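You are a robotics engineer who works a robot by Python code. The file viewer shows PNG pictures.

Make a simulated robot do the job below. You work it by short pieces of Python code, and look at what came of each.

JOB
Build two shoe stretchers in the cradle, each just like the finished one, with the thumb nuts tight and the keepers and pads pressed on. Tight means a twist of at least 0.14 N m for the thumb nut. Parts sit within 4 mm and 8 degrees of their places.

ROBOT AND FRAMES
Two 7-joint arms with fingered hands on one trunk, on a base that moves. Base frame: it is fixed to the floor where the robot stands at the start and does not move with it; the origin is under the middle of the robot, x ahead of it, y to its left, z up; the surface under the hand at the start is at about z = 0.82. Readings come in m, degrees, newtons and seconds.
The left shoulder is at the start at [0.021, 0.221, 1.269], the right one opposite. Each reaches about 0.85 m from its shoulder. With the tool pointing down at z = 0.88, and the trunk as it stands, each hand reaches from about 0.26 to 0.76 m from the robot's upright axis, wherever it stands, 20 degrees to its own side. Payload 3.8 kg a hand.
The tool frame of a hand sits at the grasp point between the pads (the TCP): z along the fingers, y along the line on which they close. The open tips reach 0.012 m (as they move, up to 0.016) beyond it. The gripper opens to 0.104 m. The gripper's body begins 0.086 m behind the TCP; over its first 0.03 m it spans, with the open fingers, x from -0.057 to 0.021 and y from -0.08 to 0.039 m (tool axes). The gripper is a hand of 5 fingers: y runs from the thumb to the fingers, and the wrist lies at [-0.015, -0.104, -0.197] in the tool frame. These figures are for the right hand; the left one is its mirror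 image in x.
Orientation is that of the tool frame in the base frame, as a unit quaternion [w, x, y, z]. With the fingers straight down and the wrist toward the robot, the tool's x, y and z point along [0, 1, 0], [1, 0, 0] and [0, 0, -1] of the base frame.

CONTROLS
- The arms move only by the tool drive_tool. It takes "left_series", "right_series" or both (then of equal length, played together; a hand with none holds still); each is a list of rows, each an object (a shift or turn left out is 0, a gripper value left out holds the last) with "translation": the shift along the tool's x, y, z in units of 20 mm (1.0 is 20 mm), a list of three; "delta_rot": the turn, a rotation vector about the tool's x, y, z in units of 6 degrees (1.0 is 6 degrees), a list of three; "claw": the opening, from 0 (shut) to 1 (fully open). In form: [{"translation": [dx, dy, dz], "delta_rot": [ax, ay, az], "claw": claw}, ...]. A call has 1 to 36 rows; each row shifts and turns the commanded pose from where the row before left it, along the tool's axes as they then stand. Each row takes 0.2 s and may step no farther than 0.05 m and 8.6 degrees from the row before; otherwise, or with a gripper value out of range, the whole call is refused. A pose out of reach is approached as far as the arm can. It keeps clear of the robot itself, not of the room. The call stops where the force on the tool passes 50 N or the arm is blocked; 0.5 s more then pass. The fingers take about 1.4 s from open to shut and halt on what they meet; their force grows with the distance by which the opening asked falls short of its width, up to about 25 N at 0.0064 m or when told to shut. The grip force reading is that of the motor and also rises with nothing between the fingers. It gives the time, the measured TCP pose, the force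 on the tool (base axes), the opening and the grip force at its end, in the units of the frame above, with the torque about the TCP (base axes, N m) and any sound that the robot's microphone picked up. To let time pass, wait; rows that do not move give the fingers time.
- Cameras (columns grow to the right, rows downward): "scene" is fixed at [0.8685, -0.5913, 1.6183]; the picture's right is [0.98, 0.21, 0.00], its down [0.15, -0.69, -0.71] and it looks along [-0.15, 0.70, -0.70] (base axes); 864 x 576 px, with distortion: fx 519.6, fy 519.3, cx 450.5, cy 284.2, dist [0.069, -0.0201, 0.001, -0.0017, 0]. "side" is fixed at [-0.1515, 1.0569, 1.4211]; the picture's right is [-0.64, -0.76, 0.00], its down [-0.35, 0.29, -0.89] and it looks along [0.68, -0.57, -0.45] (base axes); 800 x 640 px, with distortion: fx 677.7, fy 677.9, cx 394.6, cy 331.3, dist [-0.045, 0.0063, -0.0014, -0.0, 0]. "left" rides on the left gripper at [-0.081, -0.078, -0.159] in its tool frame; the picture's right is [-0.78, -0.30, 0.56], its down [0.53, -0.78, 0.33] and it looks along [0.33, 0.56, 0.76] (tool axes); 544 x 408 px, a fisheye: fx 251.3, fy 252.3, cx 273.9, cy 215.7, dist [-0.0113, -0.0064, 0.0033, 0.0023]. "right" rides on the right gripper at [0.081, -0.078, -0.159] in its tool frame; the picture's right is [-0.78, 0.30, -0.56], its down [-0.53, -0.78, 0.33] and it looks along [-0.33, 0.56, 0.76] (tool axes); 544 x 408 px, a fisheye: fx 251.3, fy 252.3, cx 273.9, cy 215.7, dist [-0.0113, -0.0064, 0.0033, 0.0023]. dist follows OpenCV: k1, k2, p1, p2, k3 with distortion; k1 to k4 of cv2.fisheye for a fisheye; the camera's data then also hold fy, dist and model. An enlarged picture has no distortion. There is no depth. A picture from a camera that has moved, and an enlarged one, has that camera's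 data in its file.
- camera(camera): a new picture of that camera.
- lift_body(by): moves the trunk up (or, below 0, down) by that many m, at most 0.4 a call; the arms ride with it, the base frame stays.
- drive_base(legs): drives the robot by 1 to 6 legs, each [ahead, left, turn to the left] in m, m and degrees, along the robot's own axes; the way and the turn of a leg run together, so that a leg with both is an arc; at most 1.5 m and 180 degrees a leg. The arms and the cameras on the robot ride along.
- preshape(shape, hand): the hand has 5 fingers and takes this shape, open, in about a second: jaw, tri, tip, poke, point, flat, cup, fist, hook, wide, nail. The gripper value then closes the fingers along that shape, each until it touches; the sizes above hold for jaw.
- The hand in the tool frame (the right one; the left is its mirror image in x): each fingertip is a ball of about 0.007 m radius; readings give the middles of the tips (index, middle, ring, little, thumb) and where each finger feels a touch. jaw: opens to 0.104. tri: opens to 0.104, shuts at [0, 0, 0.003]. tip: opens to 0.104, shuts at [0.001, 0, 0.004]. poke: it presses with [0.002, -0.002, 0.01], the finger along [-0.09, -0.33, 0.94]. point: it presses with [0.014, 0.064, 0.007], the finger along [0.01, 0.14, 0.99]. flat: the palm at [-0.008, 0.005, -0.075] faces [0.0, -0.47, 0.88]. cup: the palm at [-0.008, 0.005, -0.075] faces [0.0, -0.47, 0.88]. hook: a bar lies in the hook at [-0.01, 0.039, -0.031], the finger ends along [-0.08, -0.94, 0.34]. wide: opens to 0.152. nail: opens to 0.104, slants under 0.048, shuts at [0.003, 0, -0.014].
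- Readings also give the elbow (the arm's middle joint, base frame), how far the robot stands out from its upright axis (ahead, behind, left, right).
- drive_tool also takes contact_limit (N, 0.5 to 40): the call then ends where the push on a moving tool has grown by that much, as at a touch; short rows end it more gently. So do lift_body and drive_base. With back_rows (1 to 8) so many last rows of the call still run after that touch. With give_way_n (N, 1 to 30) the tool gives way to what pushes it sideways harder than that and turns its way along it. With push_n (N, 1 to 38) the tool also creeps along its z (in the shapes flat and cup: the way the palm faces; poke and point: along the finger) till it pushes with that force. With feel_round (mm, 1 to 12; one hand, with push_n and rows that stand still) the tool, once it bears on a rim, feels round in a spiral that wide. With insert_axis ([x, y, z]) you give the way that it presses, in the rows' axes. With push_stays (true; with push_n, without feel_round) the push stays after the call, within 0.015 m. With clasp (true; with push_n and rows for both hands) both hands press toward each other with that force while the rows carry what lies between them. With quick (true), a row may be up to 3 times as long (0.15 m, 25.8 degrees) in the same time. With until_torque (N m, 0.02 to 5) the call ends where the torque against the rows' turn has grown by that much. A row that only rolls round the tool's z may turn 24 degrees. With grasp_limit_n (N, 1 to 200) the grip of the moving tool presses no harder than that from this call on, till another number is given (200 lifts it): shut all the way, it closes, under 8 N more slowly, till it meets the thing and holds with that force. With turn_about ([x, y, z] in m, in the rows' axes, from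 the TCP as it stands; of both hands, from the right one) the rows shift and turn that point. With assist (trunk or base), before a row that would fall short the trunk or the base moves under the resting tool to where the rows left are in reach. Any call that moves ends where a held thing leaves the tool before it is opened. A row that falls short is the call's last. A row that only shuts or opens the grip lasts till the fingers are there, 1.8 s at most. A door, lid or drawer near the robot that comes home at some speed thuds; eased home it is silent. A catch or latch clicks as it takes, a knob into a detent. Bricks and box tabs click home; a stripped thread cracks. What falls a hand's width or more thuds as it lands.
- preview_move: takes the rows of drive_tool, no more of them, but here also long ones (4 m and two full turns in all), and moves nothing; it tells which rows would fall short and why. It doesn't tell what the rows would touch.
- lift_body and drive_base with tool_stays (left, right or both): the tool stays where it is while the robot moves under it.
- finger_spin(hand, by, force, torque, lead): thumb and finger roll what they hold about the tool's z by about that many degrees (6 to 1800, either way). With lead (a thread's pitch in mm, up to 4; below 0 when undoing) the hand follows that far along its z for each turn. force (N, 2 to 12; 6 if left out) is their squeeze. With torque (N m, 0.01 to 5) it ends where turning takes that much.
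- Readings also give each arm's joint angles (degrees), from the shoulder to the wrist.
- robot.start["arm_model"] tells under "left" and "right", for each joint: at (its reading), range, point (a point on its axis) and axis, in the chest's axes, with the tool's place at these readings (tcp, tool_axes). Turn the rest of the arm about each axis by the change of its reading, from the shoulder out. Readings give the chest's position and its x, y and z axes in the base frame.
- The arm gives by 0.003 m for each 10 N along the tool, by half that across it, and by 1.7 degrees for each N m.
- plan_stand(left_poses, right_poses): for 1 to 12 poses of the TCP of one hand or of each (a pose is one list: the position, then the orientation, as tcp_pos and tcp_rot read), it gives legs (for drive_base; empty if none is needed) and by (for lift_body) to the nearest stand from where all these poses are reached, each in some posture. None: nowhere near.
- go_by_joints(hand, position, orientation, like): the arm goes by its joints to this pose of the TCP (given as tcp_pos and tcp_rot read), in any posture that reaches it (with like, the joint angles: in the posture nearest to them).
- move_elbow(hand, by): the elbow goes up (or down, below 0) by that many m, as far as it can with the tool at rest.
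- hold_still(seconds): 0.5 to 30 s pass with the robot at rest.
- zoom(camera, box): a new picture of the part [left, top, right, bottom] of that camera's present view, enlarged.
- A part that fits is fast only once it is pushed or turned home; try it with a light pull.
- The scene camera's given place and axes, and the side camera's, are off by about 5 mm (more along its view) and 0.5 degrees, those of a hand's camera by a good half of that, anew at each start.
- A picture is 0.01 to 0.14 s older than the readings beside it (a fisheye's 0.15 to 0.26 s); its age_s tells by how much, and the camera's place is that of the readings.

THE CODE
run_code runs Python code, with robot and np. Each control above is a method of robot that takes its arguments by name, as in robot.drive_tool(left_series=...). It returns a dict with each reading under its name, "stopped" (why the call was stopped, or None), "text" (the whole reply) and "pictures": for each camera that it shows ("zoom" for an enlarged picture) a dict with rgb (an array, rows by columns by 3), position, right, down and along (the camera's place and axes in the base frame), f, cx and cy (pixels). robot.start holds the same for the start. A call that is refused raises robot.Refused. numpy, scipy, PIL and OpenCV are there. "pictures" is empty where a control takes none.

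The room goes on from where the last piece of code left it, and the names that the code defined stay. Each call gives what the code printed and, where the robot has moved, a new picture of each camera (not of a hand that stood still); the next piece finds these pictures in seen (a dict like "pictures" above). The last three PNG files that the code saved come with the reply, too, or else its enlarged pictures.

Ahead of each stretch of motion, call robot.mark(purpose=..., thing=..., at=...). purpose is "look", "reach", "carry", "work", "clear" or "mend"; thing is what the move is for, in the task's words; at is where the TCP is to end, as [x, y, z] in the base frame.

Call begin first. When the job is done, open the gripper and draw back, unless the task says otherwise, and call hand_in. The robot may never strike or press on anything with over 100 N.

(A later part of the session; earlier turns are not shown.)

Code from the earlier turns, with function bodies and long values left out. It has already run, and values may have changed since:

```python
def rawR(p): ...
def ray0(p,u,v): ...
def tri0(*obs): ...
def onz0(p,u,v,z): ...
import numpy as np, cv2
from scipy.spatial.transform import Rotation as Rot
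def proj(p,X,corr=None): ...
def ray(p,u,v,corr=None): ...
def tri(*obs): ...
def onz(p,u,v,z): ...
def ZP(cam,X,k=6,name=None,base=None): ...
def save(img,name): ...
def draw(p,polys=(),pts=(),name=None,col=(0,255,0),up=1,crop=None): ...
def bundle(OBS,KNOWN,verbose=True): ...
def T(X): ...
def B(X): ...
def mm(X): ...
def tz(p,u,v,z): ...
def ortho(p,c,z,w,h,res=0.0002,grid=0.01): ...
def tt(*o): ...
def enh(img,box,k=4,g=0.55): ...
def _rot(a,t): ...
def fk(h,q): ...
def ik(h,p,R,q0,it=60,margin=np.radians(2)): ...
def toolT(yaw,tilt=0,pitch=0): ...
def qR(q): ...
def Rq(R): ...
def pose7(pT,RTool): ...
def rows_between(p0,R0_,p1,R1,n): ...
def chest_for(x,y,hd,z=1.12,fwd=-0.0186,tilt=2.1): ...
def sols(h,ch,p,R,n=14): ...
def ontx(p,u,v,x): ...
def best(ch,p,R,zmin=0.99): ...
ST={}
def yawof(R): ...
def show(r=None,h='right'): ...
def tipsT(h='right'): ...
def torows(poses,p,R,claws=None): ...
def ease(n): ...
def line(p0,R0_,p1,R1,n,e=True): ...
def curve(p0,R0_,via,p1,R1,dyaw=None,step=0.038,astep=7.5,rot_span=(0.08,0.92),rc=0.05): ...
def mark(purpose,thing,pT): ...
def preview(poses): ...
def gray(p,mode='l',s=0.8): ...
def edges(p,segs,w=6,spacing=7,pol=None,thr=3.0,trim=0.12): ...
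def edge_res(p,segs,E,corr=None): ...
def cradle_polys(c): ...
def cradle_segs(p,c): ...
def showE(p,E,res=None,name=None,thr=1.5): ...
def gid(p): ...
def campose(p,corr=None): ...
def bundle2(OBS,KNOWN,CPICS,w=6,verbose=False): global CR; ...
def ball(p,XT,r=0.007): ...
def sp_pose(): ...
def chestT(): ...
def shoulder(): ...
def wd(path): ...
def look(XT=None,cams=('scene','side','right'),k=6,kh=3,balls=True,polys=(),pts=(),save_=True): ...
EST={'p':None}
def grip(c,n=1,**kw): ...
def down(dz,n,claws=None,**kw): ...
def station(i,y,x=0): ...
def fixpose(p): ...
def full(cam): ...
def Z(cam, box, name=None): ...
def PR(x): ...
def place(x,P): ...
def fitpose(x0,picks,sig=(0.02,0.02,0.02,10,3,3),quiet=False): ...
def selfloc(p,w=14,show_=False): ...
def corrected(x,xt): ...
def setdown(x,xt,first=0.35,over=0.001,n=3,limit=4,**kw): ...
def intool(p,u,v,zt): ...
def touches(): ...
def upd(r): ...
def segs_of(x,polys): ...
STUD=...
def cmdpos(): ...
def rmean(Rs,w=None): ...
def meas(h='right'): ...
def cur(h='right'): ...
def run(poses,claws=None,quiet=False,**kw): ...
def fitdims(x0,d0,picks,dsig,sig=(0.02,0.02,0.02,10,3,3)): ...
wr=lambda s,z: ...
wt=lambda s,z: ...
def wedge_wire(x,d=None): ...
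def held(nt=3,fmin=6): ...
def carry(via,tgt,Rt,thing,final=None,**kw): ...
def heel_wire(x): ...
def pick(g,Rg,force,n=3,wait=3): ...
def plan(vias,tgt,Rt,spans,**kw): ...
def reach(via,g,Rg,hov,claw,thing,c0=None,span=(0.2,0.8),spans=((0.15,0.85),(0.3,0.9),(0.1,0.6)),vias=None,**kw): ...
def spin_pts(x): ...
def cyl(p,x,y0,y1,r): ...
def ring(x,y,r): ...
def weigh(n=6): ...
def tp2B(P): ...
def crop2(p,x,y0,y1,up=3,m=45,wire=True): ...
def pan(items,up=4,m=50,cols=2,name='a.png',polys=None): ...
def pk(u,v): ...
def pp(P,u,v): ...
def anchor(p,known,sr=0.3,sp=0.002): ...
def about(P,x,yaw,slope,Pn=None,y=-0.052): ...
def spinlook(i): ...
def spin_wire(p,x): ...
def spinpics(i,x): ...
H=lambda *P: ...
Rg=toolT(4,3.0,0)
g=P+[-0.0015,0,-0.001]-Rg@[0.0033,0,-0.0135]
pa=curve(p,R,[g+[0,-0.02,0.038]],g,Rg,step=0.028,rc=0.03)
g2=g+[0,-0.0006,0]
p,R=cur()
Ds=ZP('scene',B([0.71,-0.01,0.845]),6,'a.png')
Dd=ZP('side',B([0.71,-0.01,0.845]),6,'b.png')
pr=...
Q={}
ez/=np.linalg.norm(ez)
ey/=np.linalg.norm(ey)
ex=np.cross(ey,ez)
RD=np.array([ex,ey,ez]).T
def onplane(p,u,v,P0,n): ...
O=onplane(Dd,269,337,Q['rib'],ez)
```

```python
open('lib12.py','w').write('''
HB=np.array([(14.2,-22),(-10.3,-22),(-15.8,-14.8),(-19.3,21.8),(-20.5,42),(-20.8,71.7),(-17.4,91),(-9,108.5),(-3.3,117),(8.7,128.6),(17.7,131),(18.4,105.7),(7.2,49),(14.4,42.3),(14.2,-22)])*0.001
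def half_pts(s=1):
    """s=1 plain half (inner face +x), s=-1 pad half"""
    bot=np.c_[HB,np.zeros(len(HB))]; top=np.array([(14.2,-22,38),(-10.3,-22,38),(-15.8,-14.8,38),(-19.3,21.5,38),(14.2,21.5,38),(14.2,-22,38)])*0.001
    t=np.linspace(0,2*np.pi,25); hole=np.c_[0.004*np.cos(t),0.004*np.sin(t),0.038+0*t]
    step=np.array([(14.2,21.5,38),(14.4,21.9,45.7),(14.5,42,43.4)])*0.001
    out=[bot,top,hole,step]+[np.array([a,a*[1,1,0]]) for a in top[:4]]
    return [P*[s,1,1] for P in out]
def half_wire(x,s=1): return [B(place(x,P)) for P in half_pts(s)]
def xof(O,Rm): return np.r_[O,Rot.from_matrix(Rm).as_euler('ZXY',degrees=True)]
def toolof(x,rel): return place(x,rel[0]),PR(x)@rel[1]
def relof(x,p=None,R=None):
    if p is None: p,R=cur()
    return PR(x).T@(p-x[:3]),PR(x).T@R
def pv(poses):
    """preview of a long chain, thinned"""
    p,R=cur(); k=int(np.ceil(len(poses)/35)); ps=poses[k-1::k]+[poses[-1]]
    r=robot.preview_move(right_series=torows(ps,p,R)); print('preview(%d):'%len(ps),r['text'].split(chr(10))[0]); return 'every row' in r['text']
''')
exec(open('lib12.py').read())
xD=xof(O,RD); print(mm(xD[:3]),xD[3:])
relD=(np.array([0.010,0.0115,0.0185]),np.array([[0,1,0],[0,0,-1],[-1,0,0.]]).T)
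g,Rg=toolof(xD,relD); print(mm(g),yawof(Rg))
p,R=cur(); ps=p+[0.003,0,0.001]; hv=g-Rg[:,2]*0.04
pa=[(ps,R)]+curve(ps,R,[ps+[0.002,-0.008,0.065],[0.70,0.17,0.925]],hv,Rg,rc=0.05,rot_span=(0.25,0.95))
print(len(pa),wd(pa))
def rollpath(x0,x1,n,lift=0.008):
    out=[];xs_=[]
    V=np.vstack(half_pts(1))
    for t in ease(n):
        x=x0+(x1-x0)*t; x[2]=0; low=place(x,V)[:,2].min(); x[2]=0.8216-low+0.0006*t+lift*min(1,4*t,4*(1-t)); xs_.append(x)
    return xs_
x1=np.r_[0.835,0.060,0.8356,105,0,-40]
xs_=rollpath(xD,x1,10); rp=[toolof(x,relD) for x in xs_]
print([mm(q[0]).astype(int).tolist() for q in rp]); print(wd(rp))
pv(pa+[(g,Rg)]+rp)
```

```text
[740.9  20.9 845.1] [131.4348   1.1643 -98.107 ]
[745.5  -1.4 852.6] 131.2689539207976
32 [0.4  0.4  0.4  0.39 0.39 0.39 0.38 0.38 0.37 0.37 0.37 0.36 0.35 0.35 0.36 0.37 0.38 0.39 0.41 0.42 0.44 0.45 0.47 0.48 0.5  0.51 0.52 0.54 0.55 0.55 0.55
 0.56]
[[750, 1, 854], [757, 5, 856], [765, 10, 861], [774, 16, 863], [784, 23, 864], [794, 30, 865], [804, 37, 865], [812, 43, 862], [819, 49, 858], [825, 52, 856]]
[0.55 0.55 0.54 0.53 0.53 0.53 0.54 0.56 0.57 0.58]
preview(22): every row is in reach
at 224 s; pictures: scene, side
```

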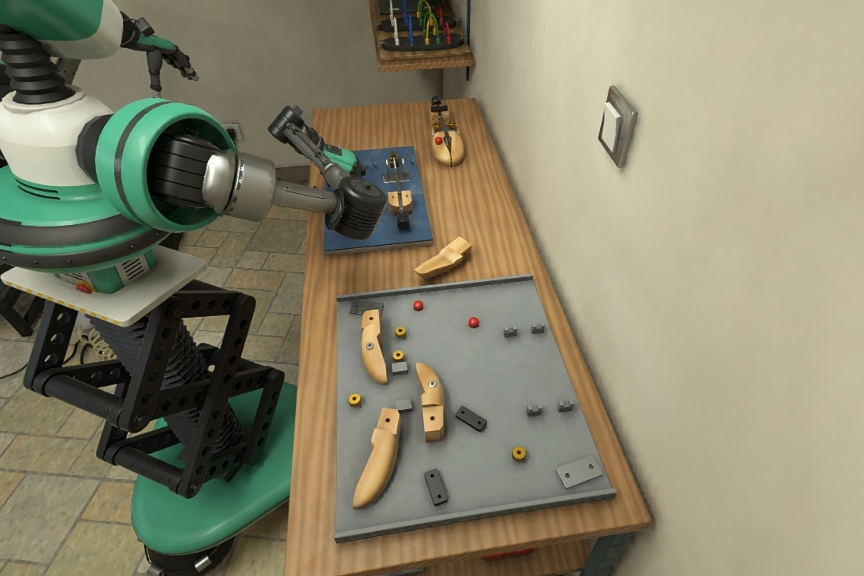

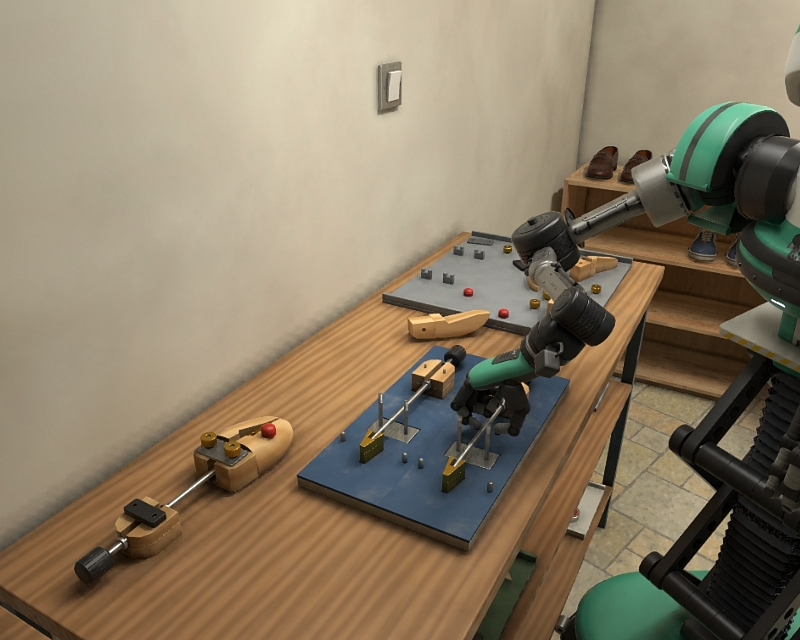

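```python
mark('mend','toe half',g)
r=run(pa,quiet=True)
r=upd(robot.preshape(shape='tri',hand='right')); EST['p']=None
p,R=cur(); h2=g-Rg[:,2]*0.022
r=run([(h2,Rg)]*1+[(h2,Rg)]*0,claws=[0.5]) if False else run(line(p,R,h2,Rg,3)+[(h2,Rg)]*2,claws=[0.8,0.62,0.5,0.5,0.5])
print(np.round(np.array(ST['right_fingertips'])*1000,1).tolist())
L=look(g+[0,0,0.02],k=5,kh=2.5,polys=[T(P) for P in half_wire(xD)])
```

```text
t 233.5 stop: None | tcp [747.4  -3.3 874.3] yaw 131.3 lean [-8.1  1.2] F [-0.6 -0.4  0.3] M [0.02 0.02 0.  ] w 0.0512 g 0.0
   q [47.3, 86.7, -60.2, 64.0, 141.3, -83.2, -107.4] elbow [ 0.573 -0.24   1.154] chest z 1.1785
   > right_mean force: [0.21, 0.03, -0.18]
   > right joints allow a turn about the tool's z of: [120.0, -80.0]
[[7.3, 32.6, 4.3], [-8.5, 32.8, 3.7], [-24.4, -7.4, -56.6], [-36.1, -8.2, -60.9], [0.5, -32.7, 3.0]]
at 234 s; pictures: scene, right, side, a.png, b.png, c.png
```

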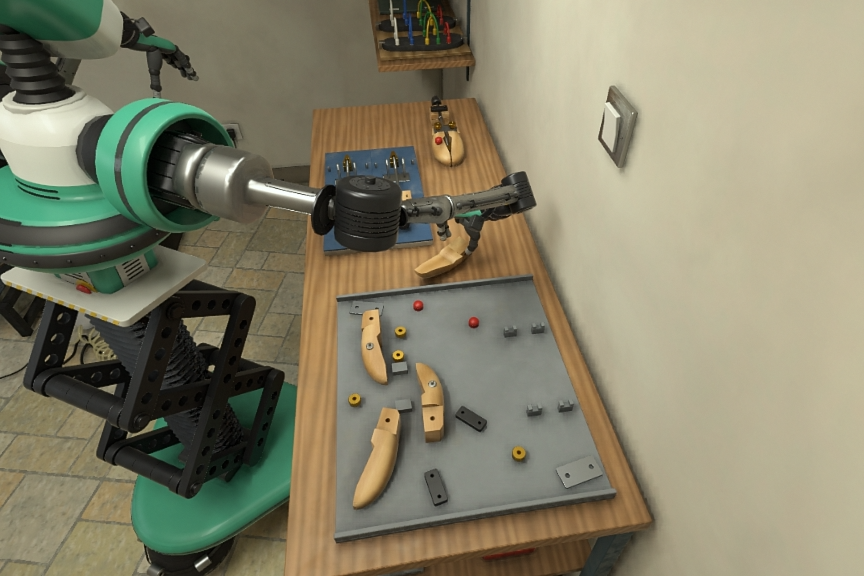

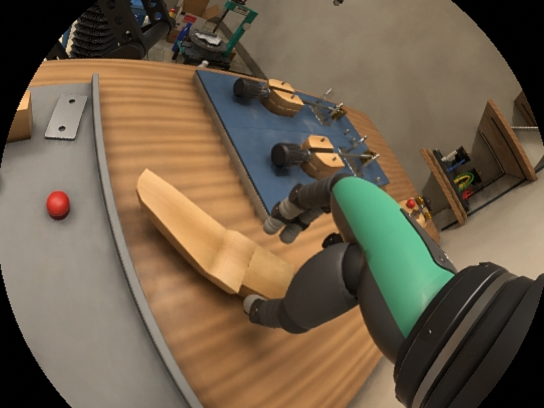

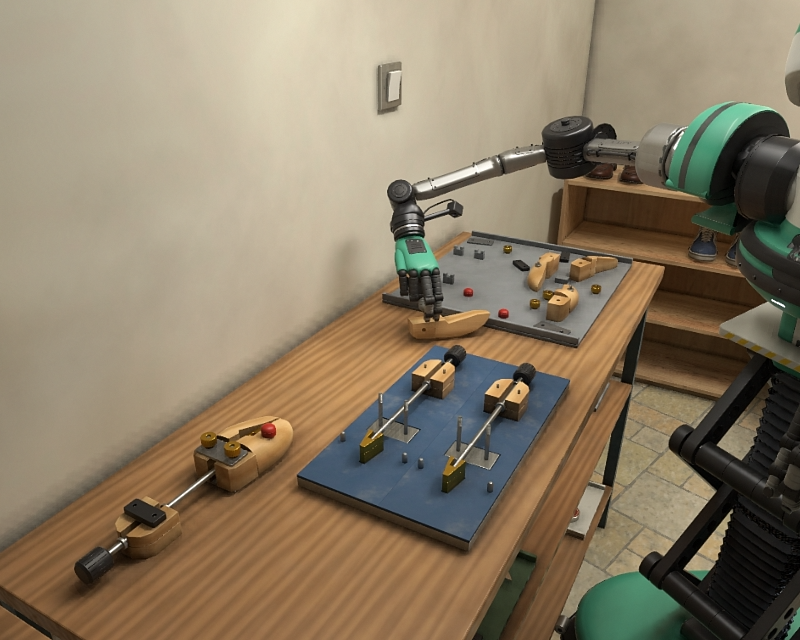

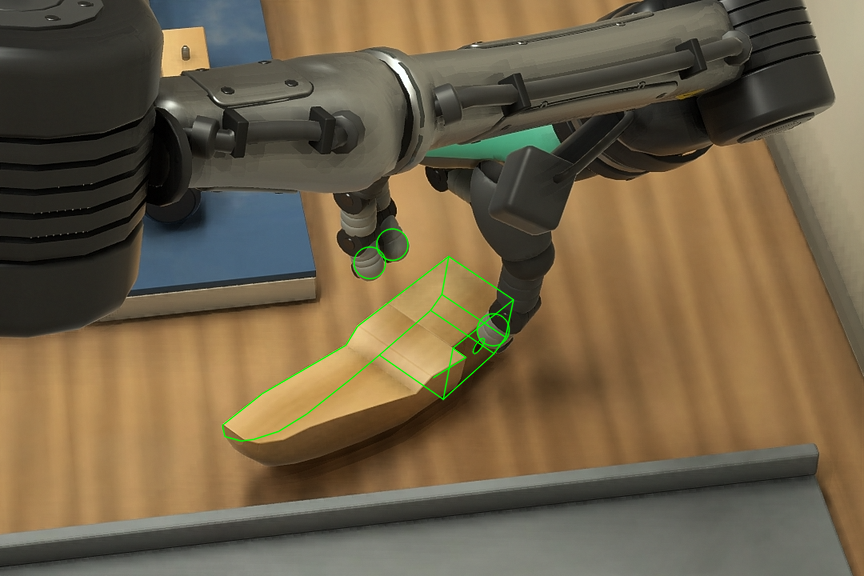

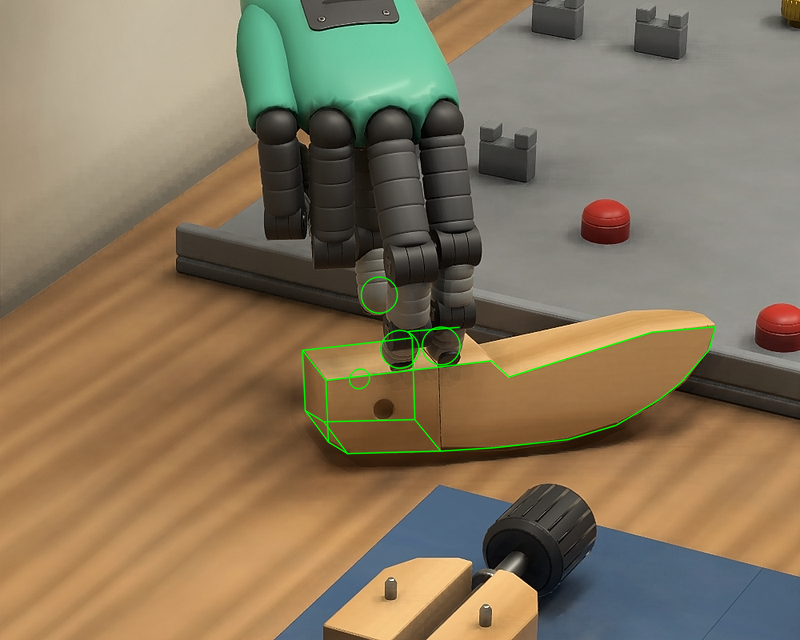

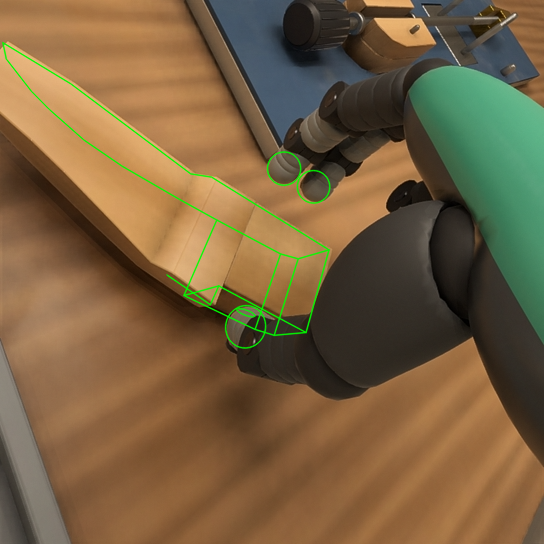

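```python
p,R=cur()
for nm,obs in [('index DIP',((L['scene'],343,240),(L['right'],290,132))),('index PIP',((L['side'],481,243),(L['right'],329,101)))]:
    X,e=tri(*obs); print(nm,mm((T(X)-p)@R),e)
r=run(line(p,R,g,Rg,3),contact_limit=4,quiet=True)
r=grip(0,n=4,grasp_limit_n=16)
L=look(g+[0,0,0.01],k=6,kh=2.5,balls=False,polys=[T(P) for P in half_wire(xD)])
```

```text
index DIP [14.6 43.  -6.2] [0.62, 0.62]
index PIP [ 19.8  40.8 -36.5] [1.7, 1.7]
t 236.8 stop: None | tcp [745.6  -2.1 852.4] yaw 131.3 lean [-8.1  1.2] F [ 0.3  1.4 -1.1] M [-0.01 -0.01 -0.02] w 0.0325 g 15.5
   q [45.8, 84.8, -60.8, 62.3, 141.6, -81.7, -109.3] elbow [ 0.574 -0.234  1.145] chest z 1.1785
   > right_mean force: [-0.2, 0.11, 0.08]
   > right_touch: [[0.0092, 0.0179, 0.0033], [-0.0083, 0.018, 0.0044], -, -, [-0.0001, -0.0205, 0.0033]]
   > right joints allow a turn about the tool's z of: [120.0, -80.0]
at 237 s; pictures: scene, right, side, a.png, b.png, c.png
```

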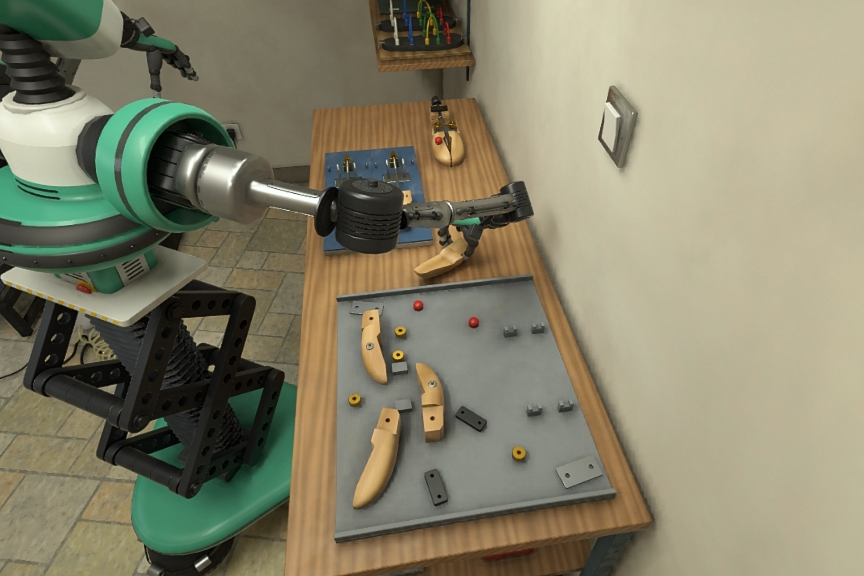

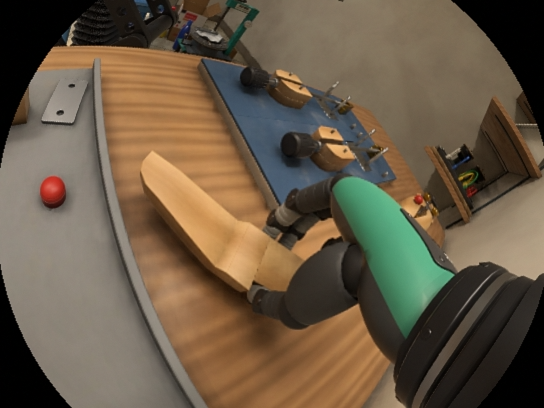

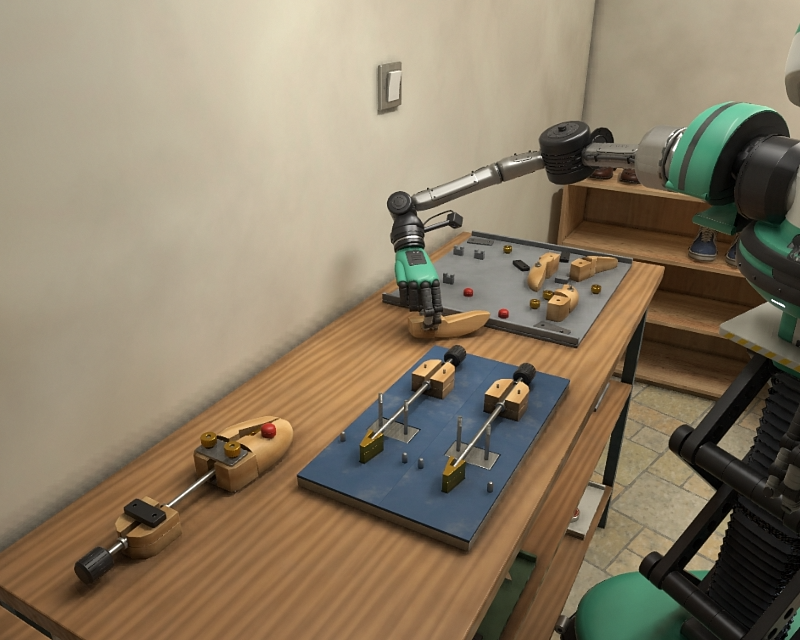

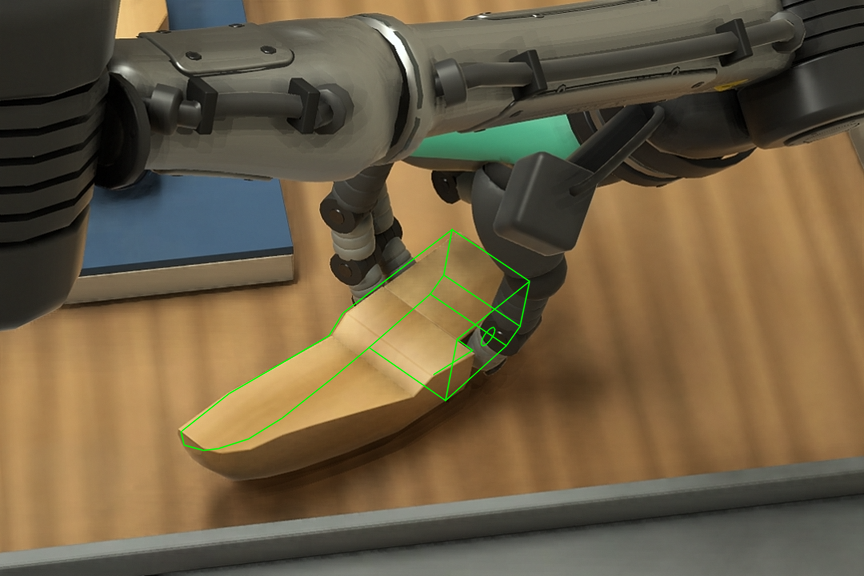

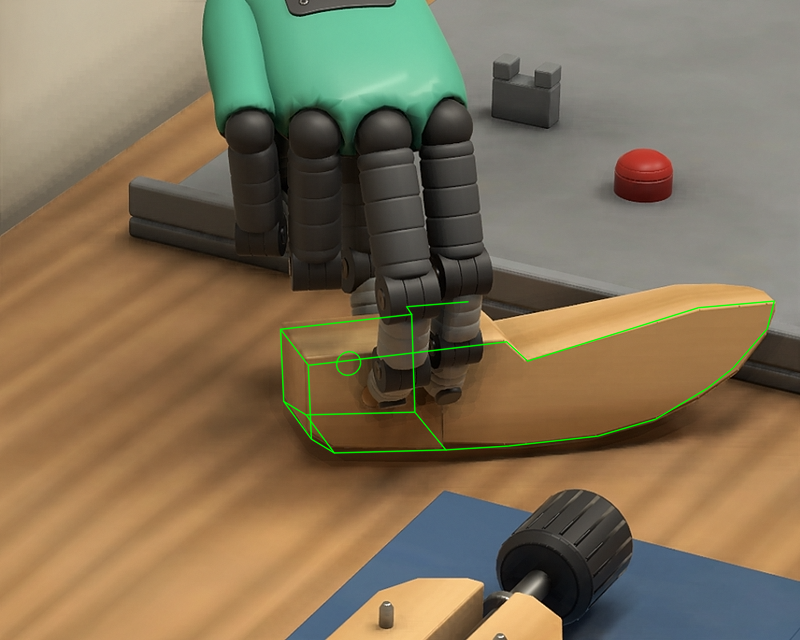

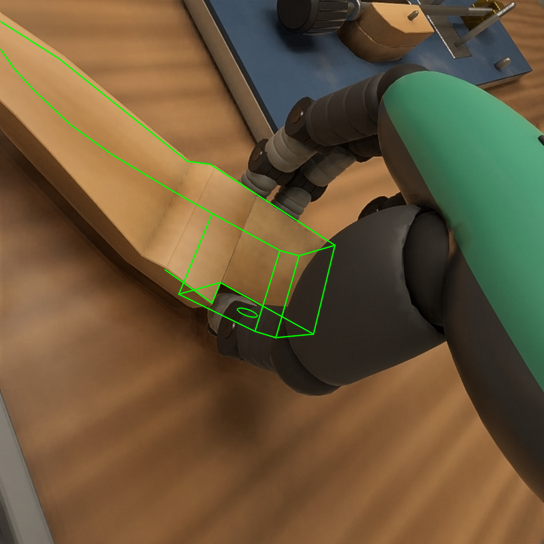

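```python
p,R=cur()
for nm,obs in [('index DIP',((L['scene'],343,268),(L['right'],257,156))),('index PIP',((L['scene'],334,213),(L['right'],297,117))),('thumb IP',((L['scene'],497,330),(L['right'],228,333)))]:
    X,e=tri(*obs); print(nm,mm((T(X)-p)@R),e)
xD2=xD.copy(); xD2[:3]+=RD[:,2]*0.0008; rel=relof(xD2); print(mm(rel[0]))
x1=np.r_[0.838,0.050,0.8356,110,0,-41]
xs_=rollpath(xD2,x1,11,lift=0.009); rp=[toolof(x,rel) for x in xs_]
if pv(rp):
    mark('mend','toe half',rp[-1][0]); r=run(rp[:9]); 
    if held(3,8): r=run(rp[9:]+[rp[-1]],contact_limit=3)
    L=look(place(xs_[-1],[0,0.04,0.02]),k=5,kh=2.0,balls=False,polys=[T(P) for P in half_wire(xs_[-1])])
```

```text
index DIP [14.7 32.5 -7. ] [0.05, 0.05]
index PIP [ 16.3  39.  -32.2] [0.08, 0.08]
thumb IP [ 11.1 -37.5 -23.9] [1.3, 1.3]
[ 9.9 11.9 18.3]
preview(12): every row is in reach
t 239.0 stop: None | tcp [817.1  34.9 861.8] yaw 112.9 lean [41.6  0.2] F [-0.  -0.3 -1. ] M [ 0.01 -0.05 -0.01] w 0.0319 g 15.9
   q [67.9, 68.6, -66.0, 65.4, 77.9, -85.6, -59.0] elbow [ 0.59  -0.155  1.123] chest z 1.1789
   > right_touch: [[0.0087, 0.018, 0.004], [-0.0076, 0.018, 0.0038], -, -, [0.0004, -0.0202, 0.0034]]
   > right joints allow a turn about the tool's z of: [150.0, -40.0]
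t 240.0 stop: None | tcp [828.9  41.3 856.3] yaw 110.0 lean [49. -0.] F [-0.4 -0.9 -0.8] M [ 0.02 -0.01 -0.01] w 0.0326 g 15.2
   q [70.9, 61.2, -68.4, 56.6, 70.5, -88.8, -57.3] elbow [ 0.59  -0.115  1.114] chest z 1.1789
   > right_touch: [[0.0092, 0.0186, 0.0041], [-0.0081, 0.0179, 0.0037], -, -, [0.0004, -0.0202, 0.0028]]
   > right joints allow a turn about the tool's z of: [170.0, -20.0]
at 240 s; pictures: scene, right, side, a.png, b.png, c.png
```

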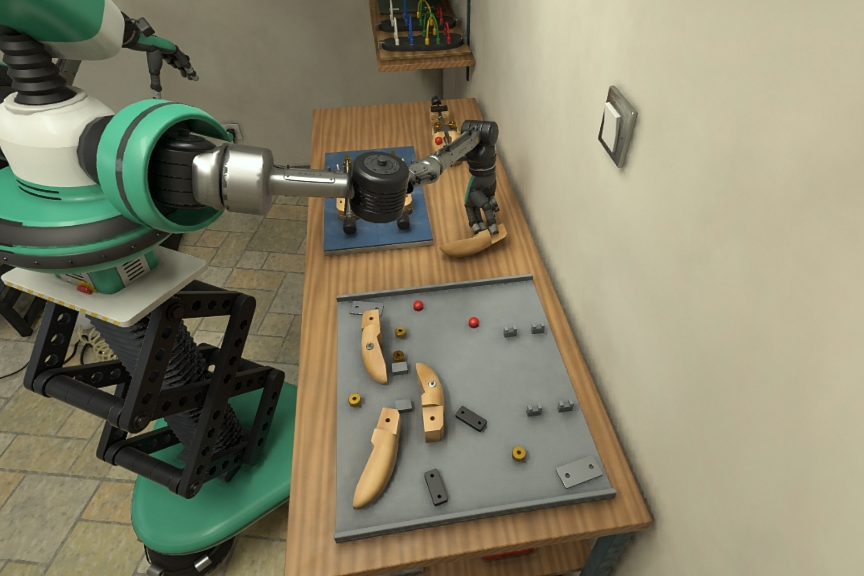

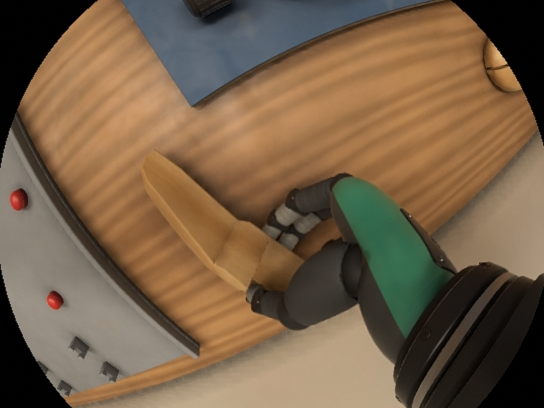

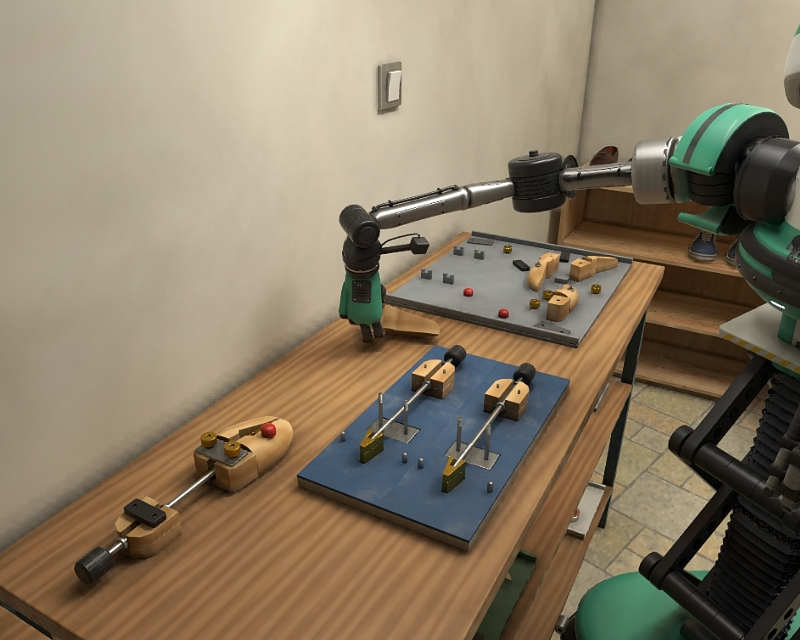

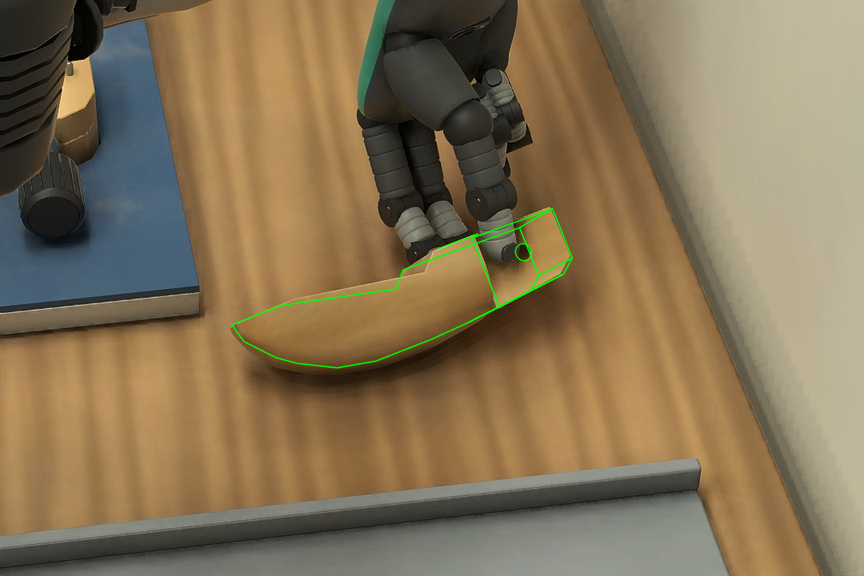

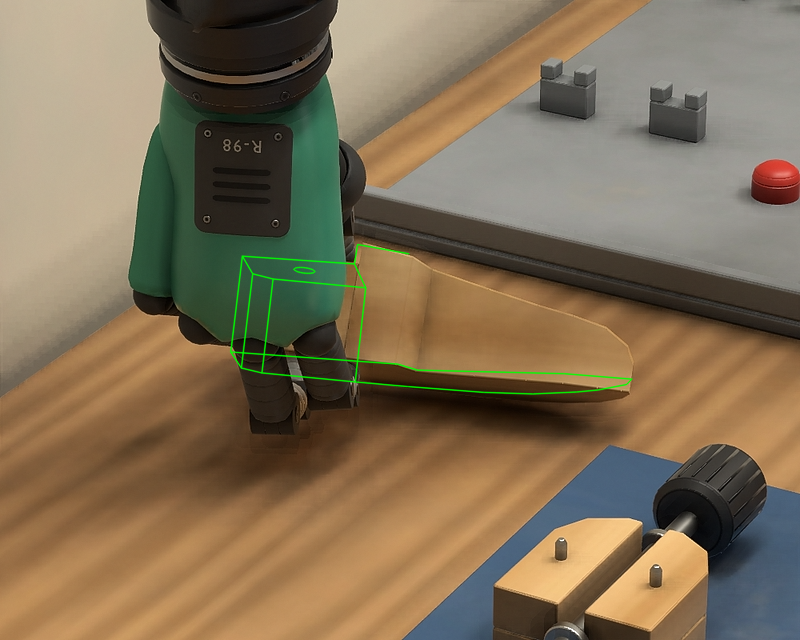

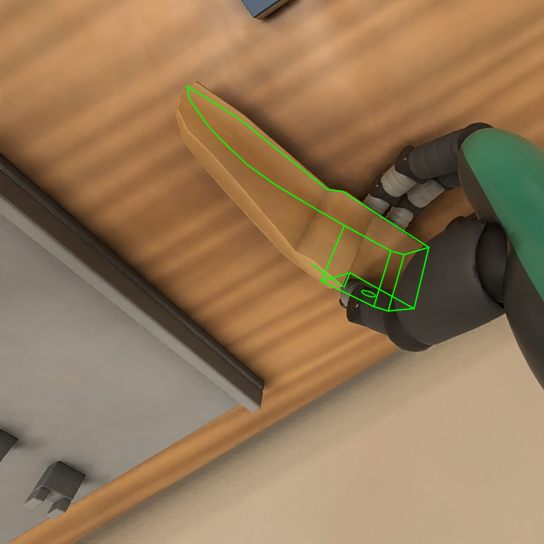

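```python
p,R=cur(); n=np.array([np.cos(np.radians(110)),np.sin(np.radians(110)),0])
xU=np.r_[x1[:2]+n[:2]*0.005,0.8216,110,0,0]
def gplain(x,depth=0.0075): 
    return place(x,[-0.0015,0.0175,0.038-depth+0.0035]),toolT(x[3]+4.5)
gU,RU=gplain(xU); hv=gU+[0,0,0.024]
p1=p+n*0.028+[0,0,0.005]
pa=line(p,R,p1,R,5,e=False); pb=curve(p1,R,[p1+n*0.004+[0,0,0.016]],hv,RU,rc=0.02,rot_span=(0.05,1.0))
if pv(pa+pb):
    mark('mend','toe half',hv)
    r=grip(0.44,n=1,quiet=True)
    r=run(pa+pb+[pb[-1]]*2)
    L=look(place(xU,[0,0.04,0.02]),k=5,kh=2.0,balls=False,polys=[T(P) for P in half_wire(xU)])
```

```text
preview(15): every row is in reach
t 245.0 stop: None | tcp [820.3  47.6 879.8] yaw 114.5 lean [-0. -0.] F [ 0.1 -0.3  0.1] M [ 0.    0.   -0.01] w 0.0459 g 0.0
   q [54.1, 74.0, -48.8, 51.0, 119.0, -80.0, -88.3] elbow [ 0.586 -0.19   1.12 ] chest z 1.179
   > right_mean force: [0.19, 0.02, 0.49]
   > right joints allow a turn about the tool's z of: [60.0, -20.0]
at 245 s; pictures: scene, right, side, a.png, b.png, c.png
```

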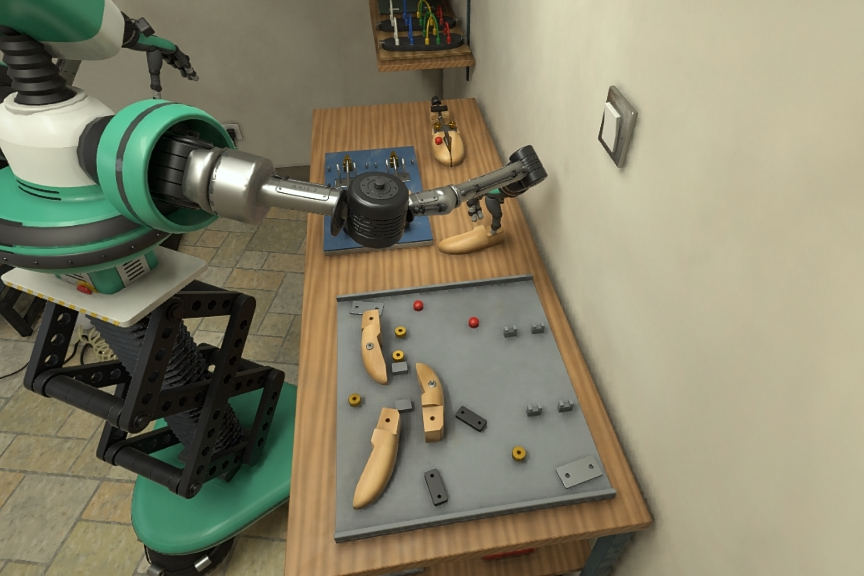

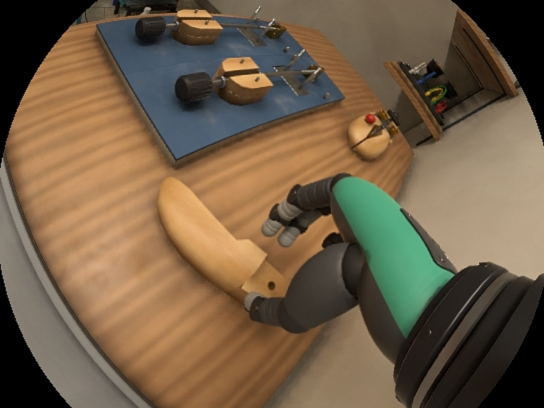

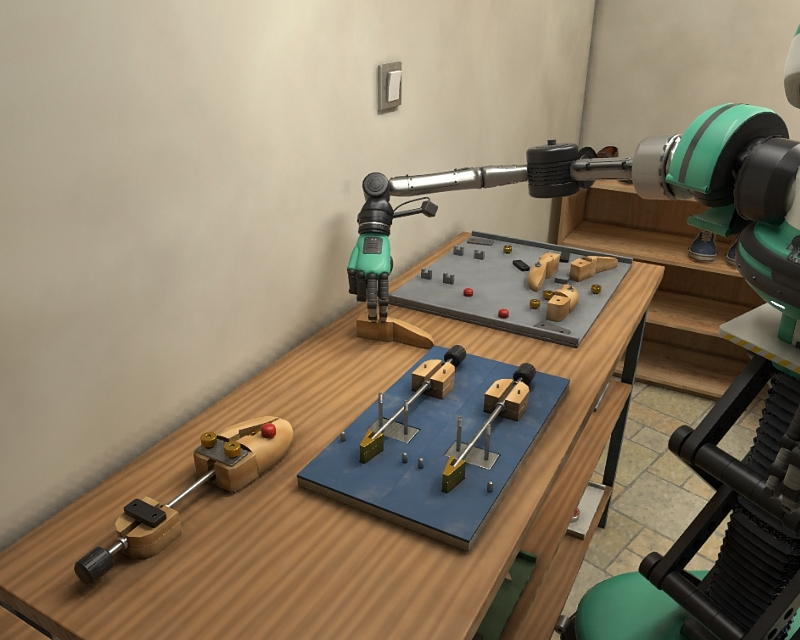

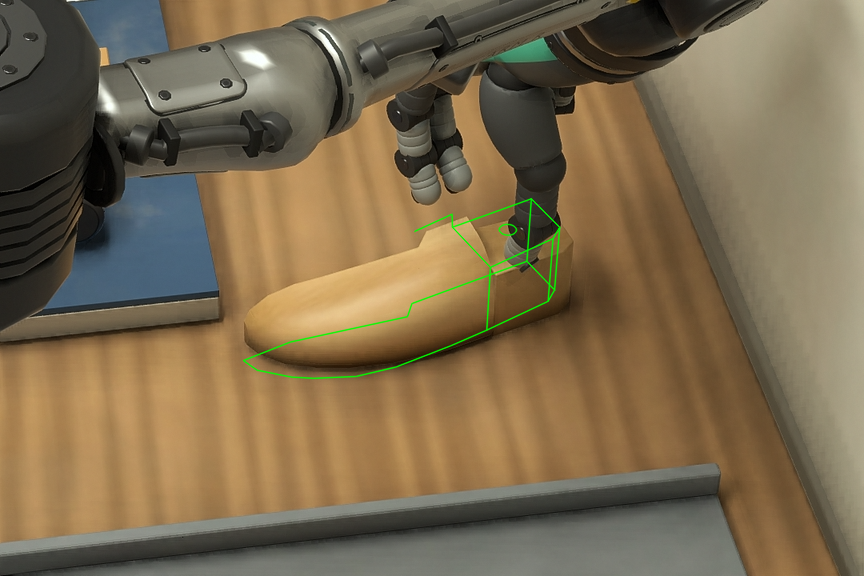

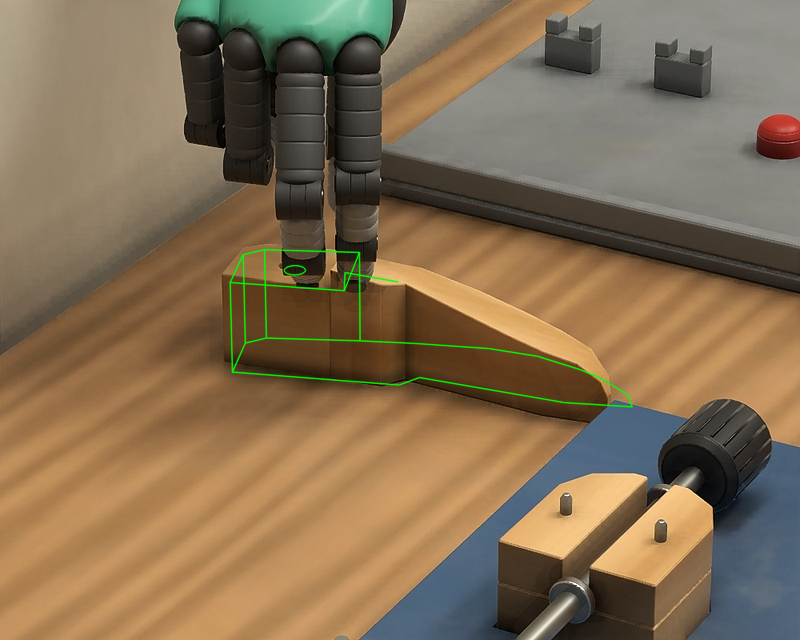

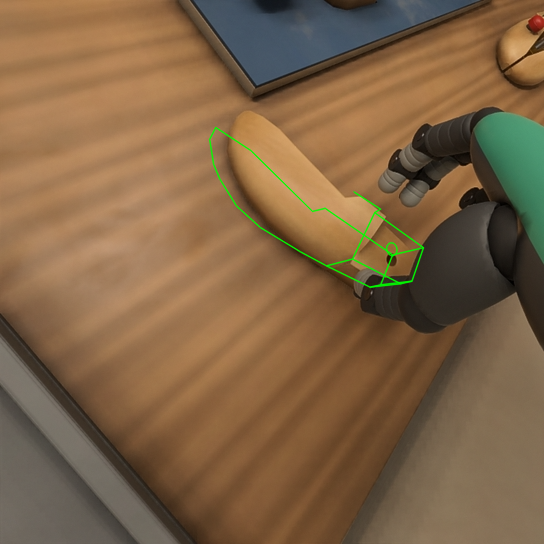

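```python
a,b,c=L['scene'],L['side'],L['right']
m=lambda *v:np.array(v)*0.001
xU2=fitpose(xU,[(b,m(14.2,-22,38),223,275),(b,m(14.2,-22,0),225,362),(b,m(14.4,42.3,0),385,386),(b,m(14.4,21.9,45.7),331,270),(a,m(-19.3,21.5,38),496,276),(a,m(-15.8,-14.8,38),573,240),(a,m(-15.8,-14.8,0),570,302),(a,m(14.4,21.9,45.7),467,216),(c,m(0,0,38),391,260)],sig=(0.02,0.02,0.0003,20,0.1,0.1))
A=ZP('scene',B(place(xU2,m(0,50,20))),6); Bz=ZP('side',B(place(xU2,m(0,50,20))),6); C=ZP('right',B(place(xU2,m(0,40,30))),2.6)
draw(A,half_wire(xU2),name='a.png'); draw(Bz,half_wire(xU2),name='b.png'); draw(C,half_wire(xU2),name='c.png',up=1.6);
print(mm(place(xU2,m(17.7,131,0))))
```

```text
pose [842.8  50.9 820.9] [106.5   -0.23   0.06] res [-3.6 -0.8 -3.5  1.3  0.  -4.6  1.1 -2.3  5.5 -4.9 -6.1  4.5 -8.1  5.2 -0.3  0.6  2.1  0.6]
[712.1  30.6 820.4]
at 245 s; pictures: a.png, b.png, c.png
```

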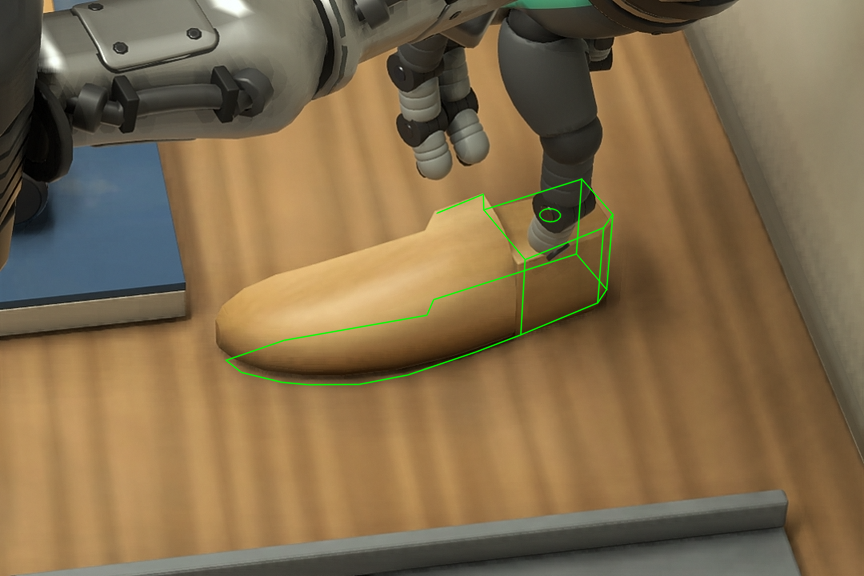

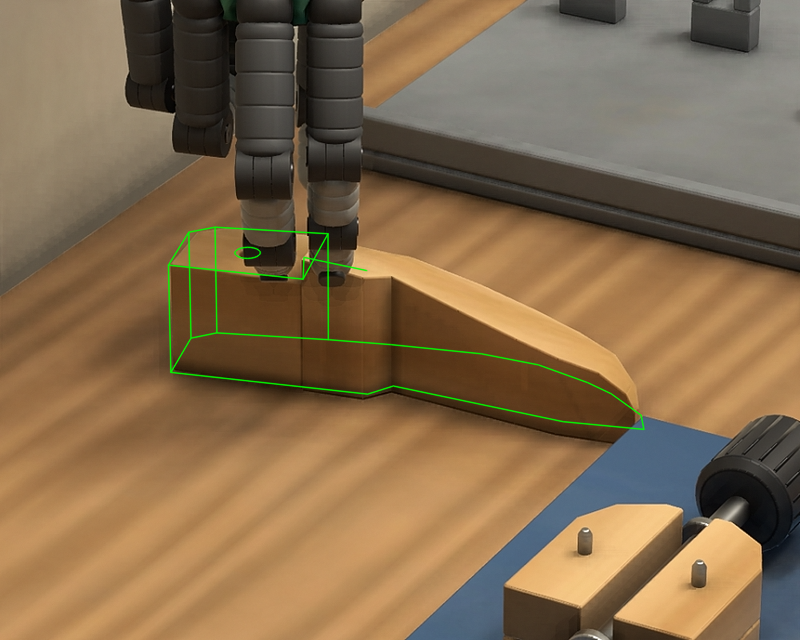

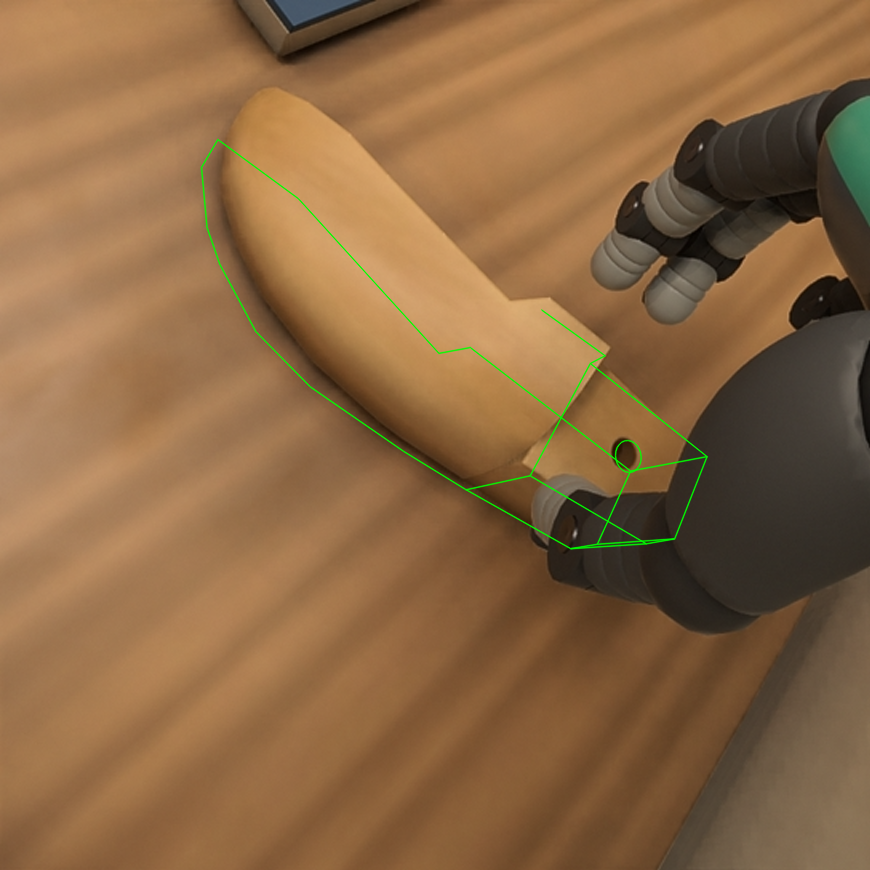

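```python
xU2=fitpose(xU2,[(Bz,m(14.2,-22,38),169,267),(Bz,m(14.2,-22,0),171,372),(Bz,m(14.2,21.5,0),302,388),(Bz,m(14.4,42.3,0),364,398),(Bz,m(7.2,49,0),393,392),(Bz,m(14.4,21.9,45.7),303,259),(A,m(-19.3,21.5,38),518,263),(A,m(-19.3,21.8,0),515,334),(A,m(-10.3,-22,38),614,219),(A,m(14.4,21.9,45.7),483,193),(A,m(17.7,131,0),217,346),(C,m(0,0,38),390,284),(C,m(-19.3,21.5,38),327,289),(C,m(14.4,21.9,45.7),381,217.5)],sig=(0.02,0.02,0.0003,20,0.1,0.1))
gU,RU=gplain(xU2); print(mm(gU),yawof(RU))
print(np.array(STUD))
# whole chain: grasp, lift, carry to the far station's near stud
SD=np.array(STUD).reshape(4,3)
xt=np.r_[SD[2][:2],0.8966+0.006,1.3,0,0]; rel=relof(xU2,gU,RU); tg,Rt=toolof(xt,rel); print(mm(tg),yawof(Rt))
p,R=cur(); pa=line(p,R,gU,RU,3)
pc=curve(gU,RU,[gU+[0,0,0.098],[0.70,0.25,0.952],tg+[0.005,-0.01,0.012]],tg,Rt,rc=0.05,rot_span=(0.2,0.92),step=0.03,astep=6.5)
print(len(pc),wd(pc)); pv(pa+pc)
for q,Rq_ in pc[::2]: print(mm(q).astype(int),mm(q+Rq_@rel[1].T@(m(17.7,131,0)-rel[0])).astype(int))
```

```text
pose [842.   50.5 820.4] [102.62  -0.15   0.04] res [ 0.  -3.1  0.6 -1.  -0.2  1.5  0.6  0.7 -1.5 -0.6 -1.2  1.   0.1 -3.5 -1.9  1.  -3.2 -0.5 -1.2 -0.4  0.8  0.6  0.1  0.1  0.9  1.9 -2.2  2.4]
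[825.1  45.2 854.4] 107.11515265168416
[[0.4926 0.3216 0.8966]
 [0.5346 0.3225 0.8967]
 [0.618  0.3229 0.8967]
 [0.6601 0.323  0.8966]]
[616.1 340.3 936.6] 5.799986931893427
28 [0.58 0.58 0.58 0.58 0.57 0.57 0.57 0.55 0.53 0.52 0.5  0.48 0.47 0.46 0.45 0.44 0.43 0.43 0.43 0.44 0.44 0.45 0.46 0.47 0.47 0.48 0.48 0.48]
preview(32): every row is in reach
[825  45 862] [710  39 828]
[825  45 883] [710  39 849]
[824  45 910] [710  39 876]
[818  55 939] [703  49 905]
[801  83 952] [687  99 917]
[781 116 952] [673 156 918]
[760 150 952] [664 212 918]
[739 185 952] [659 267 918]
[718 219 952] [658 317 917]
[696 250 951] [657 358 917]
[672 277 950] [656 391 916]
[650 300 949] [654 415 915]
[631 319 947] [648 433 913]
[618 335 942] [635 449 908]
at 245 s; pictures: scene, side
```

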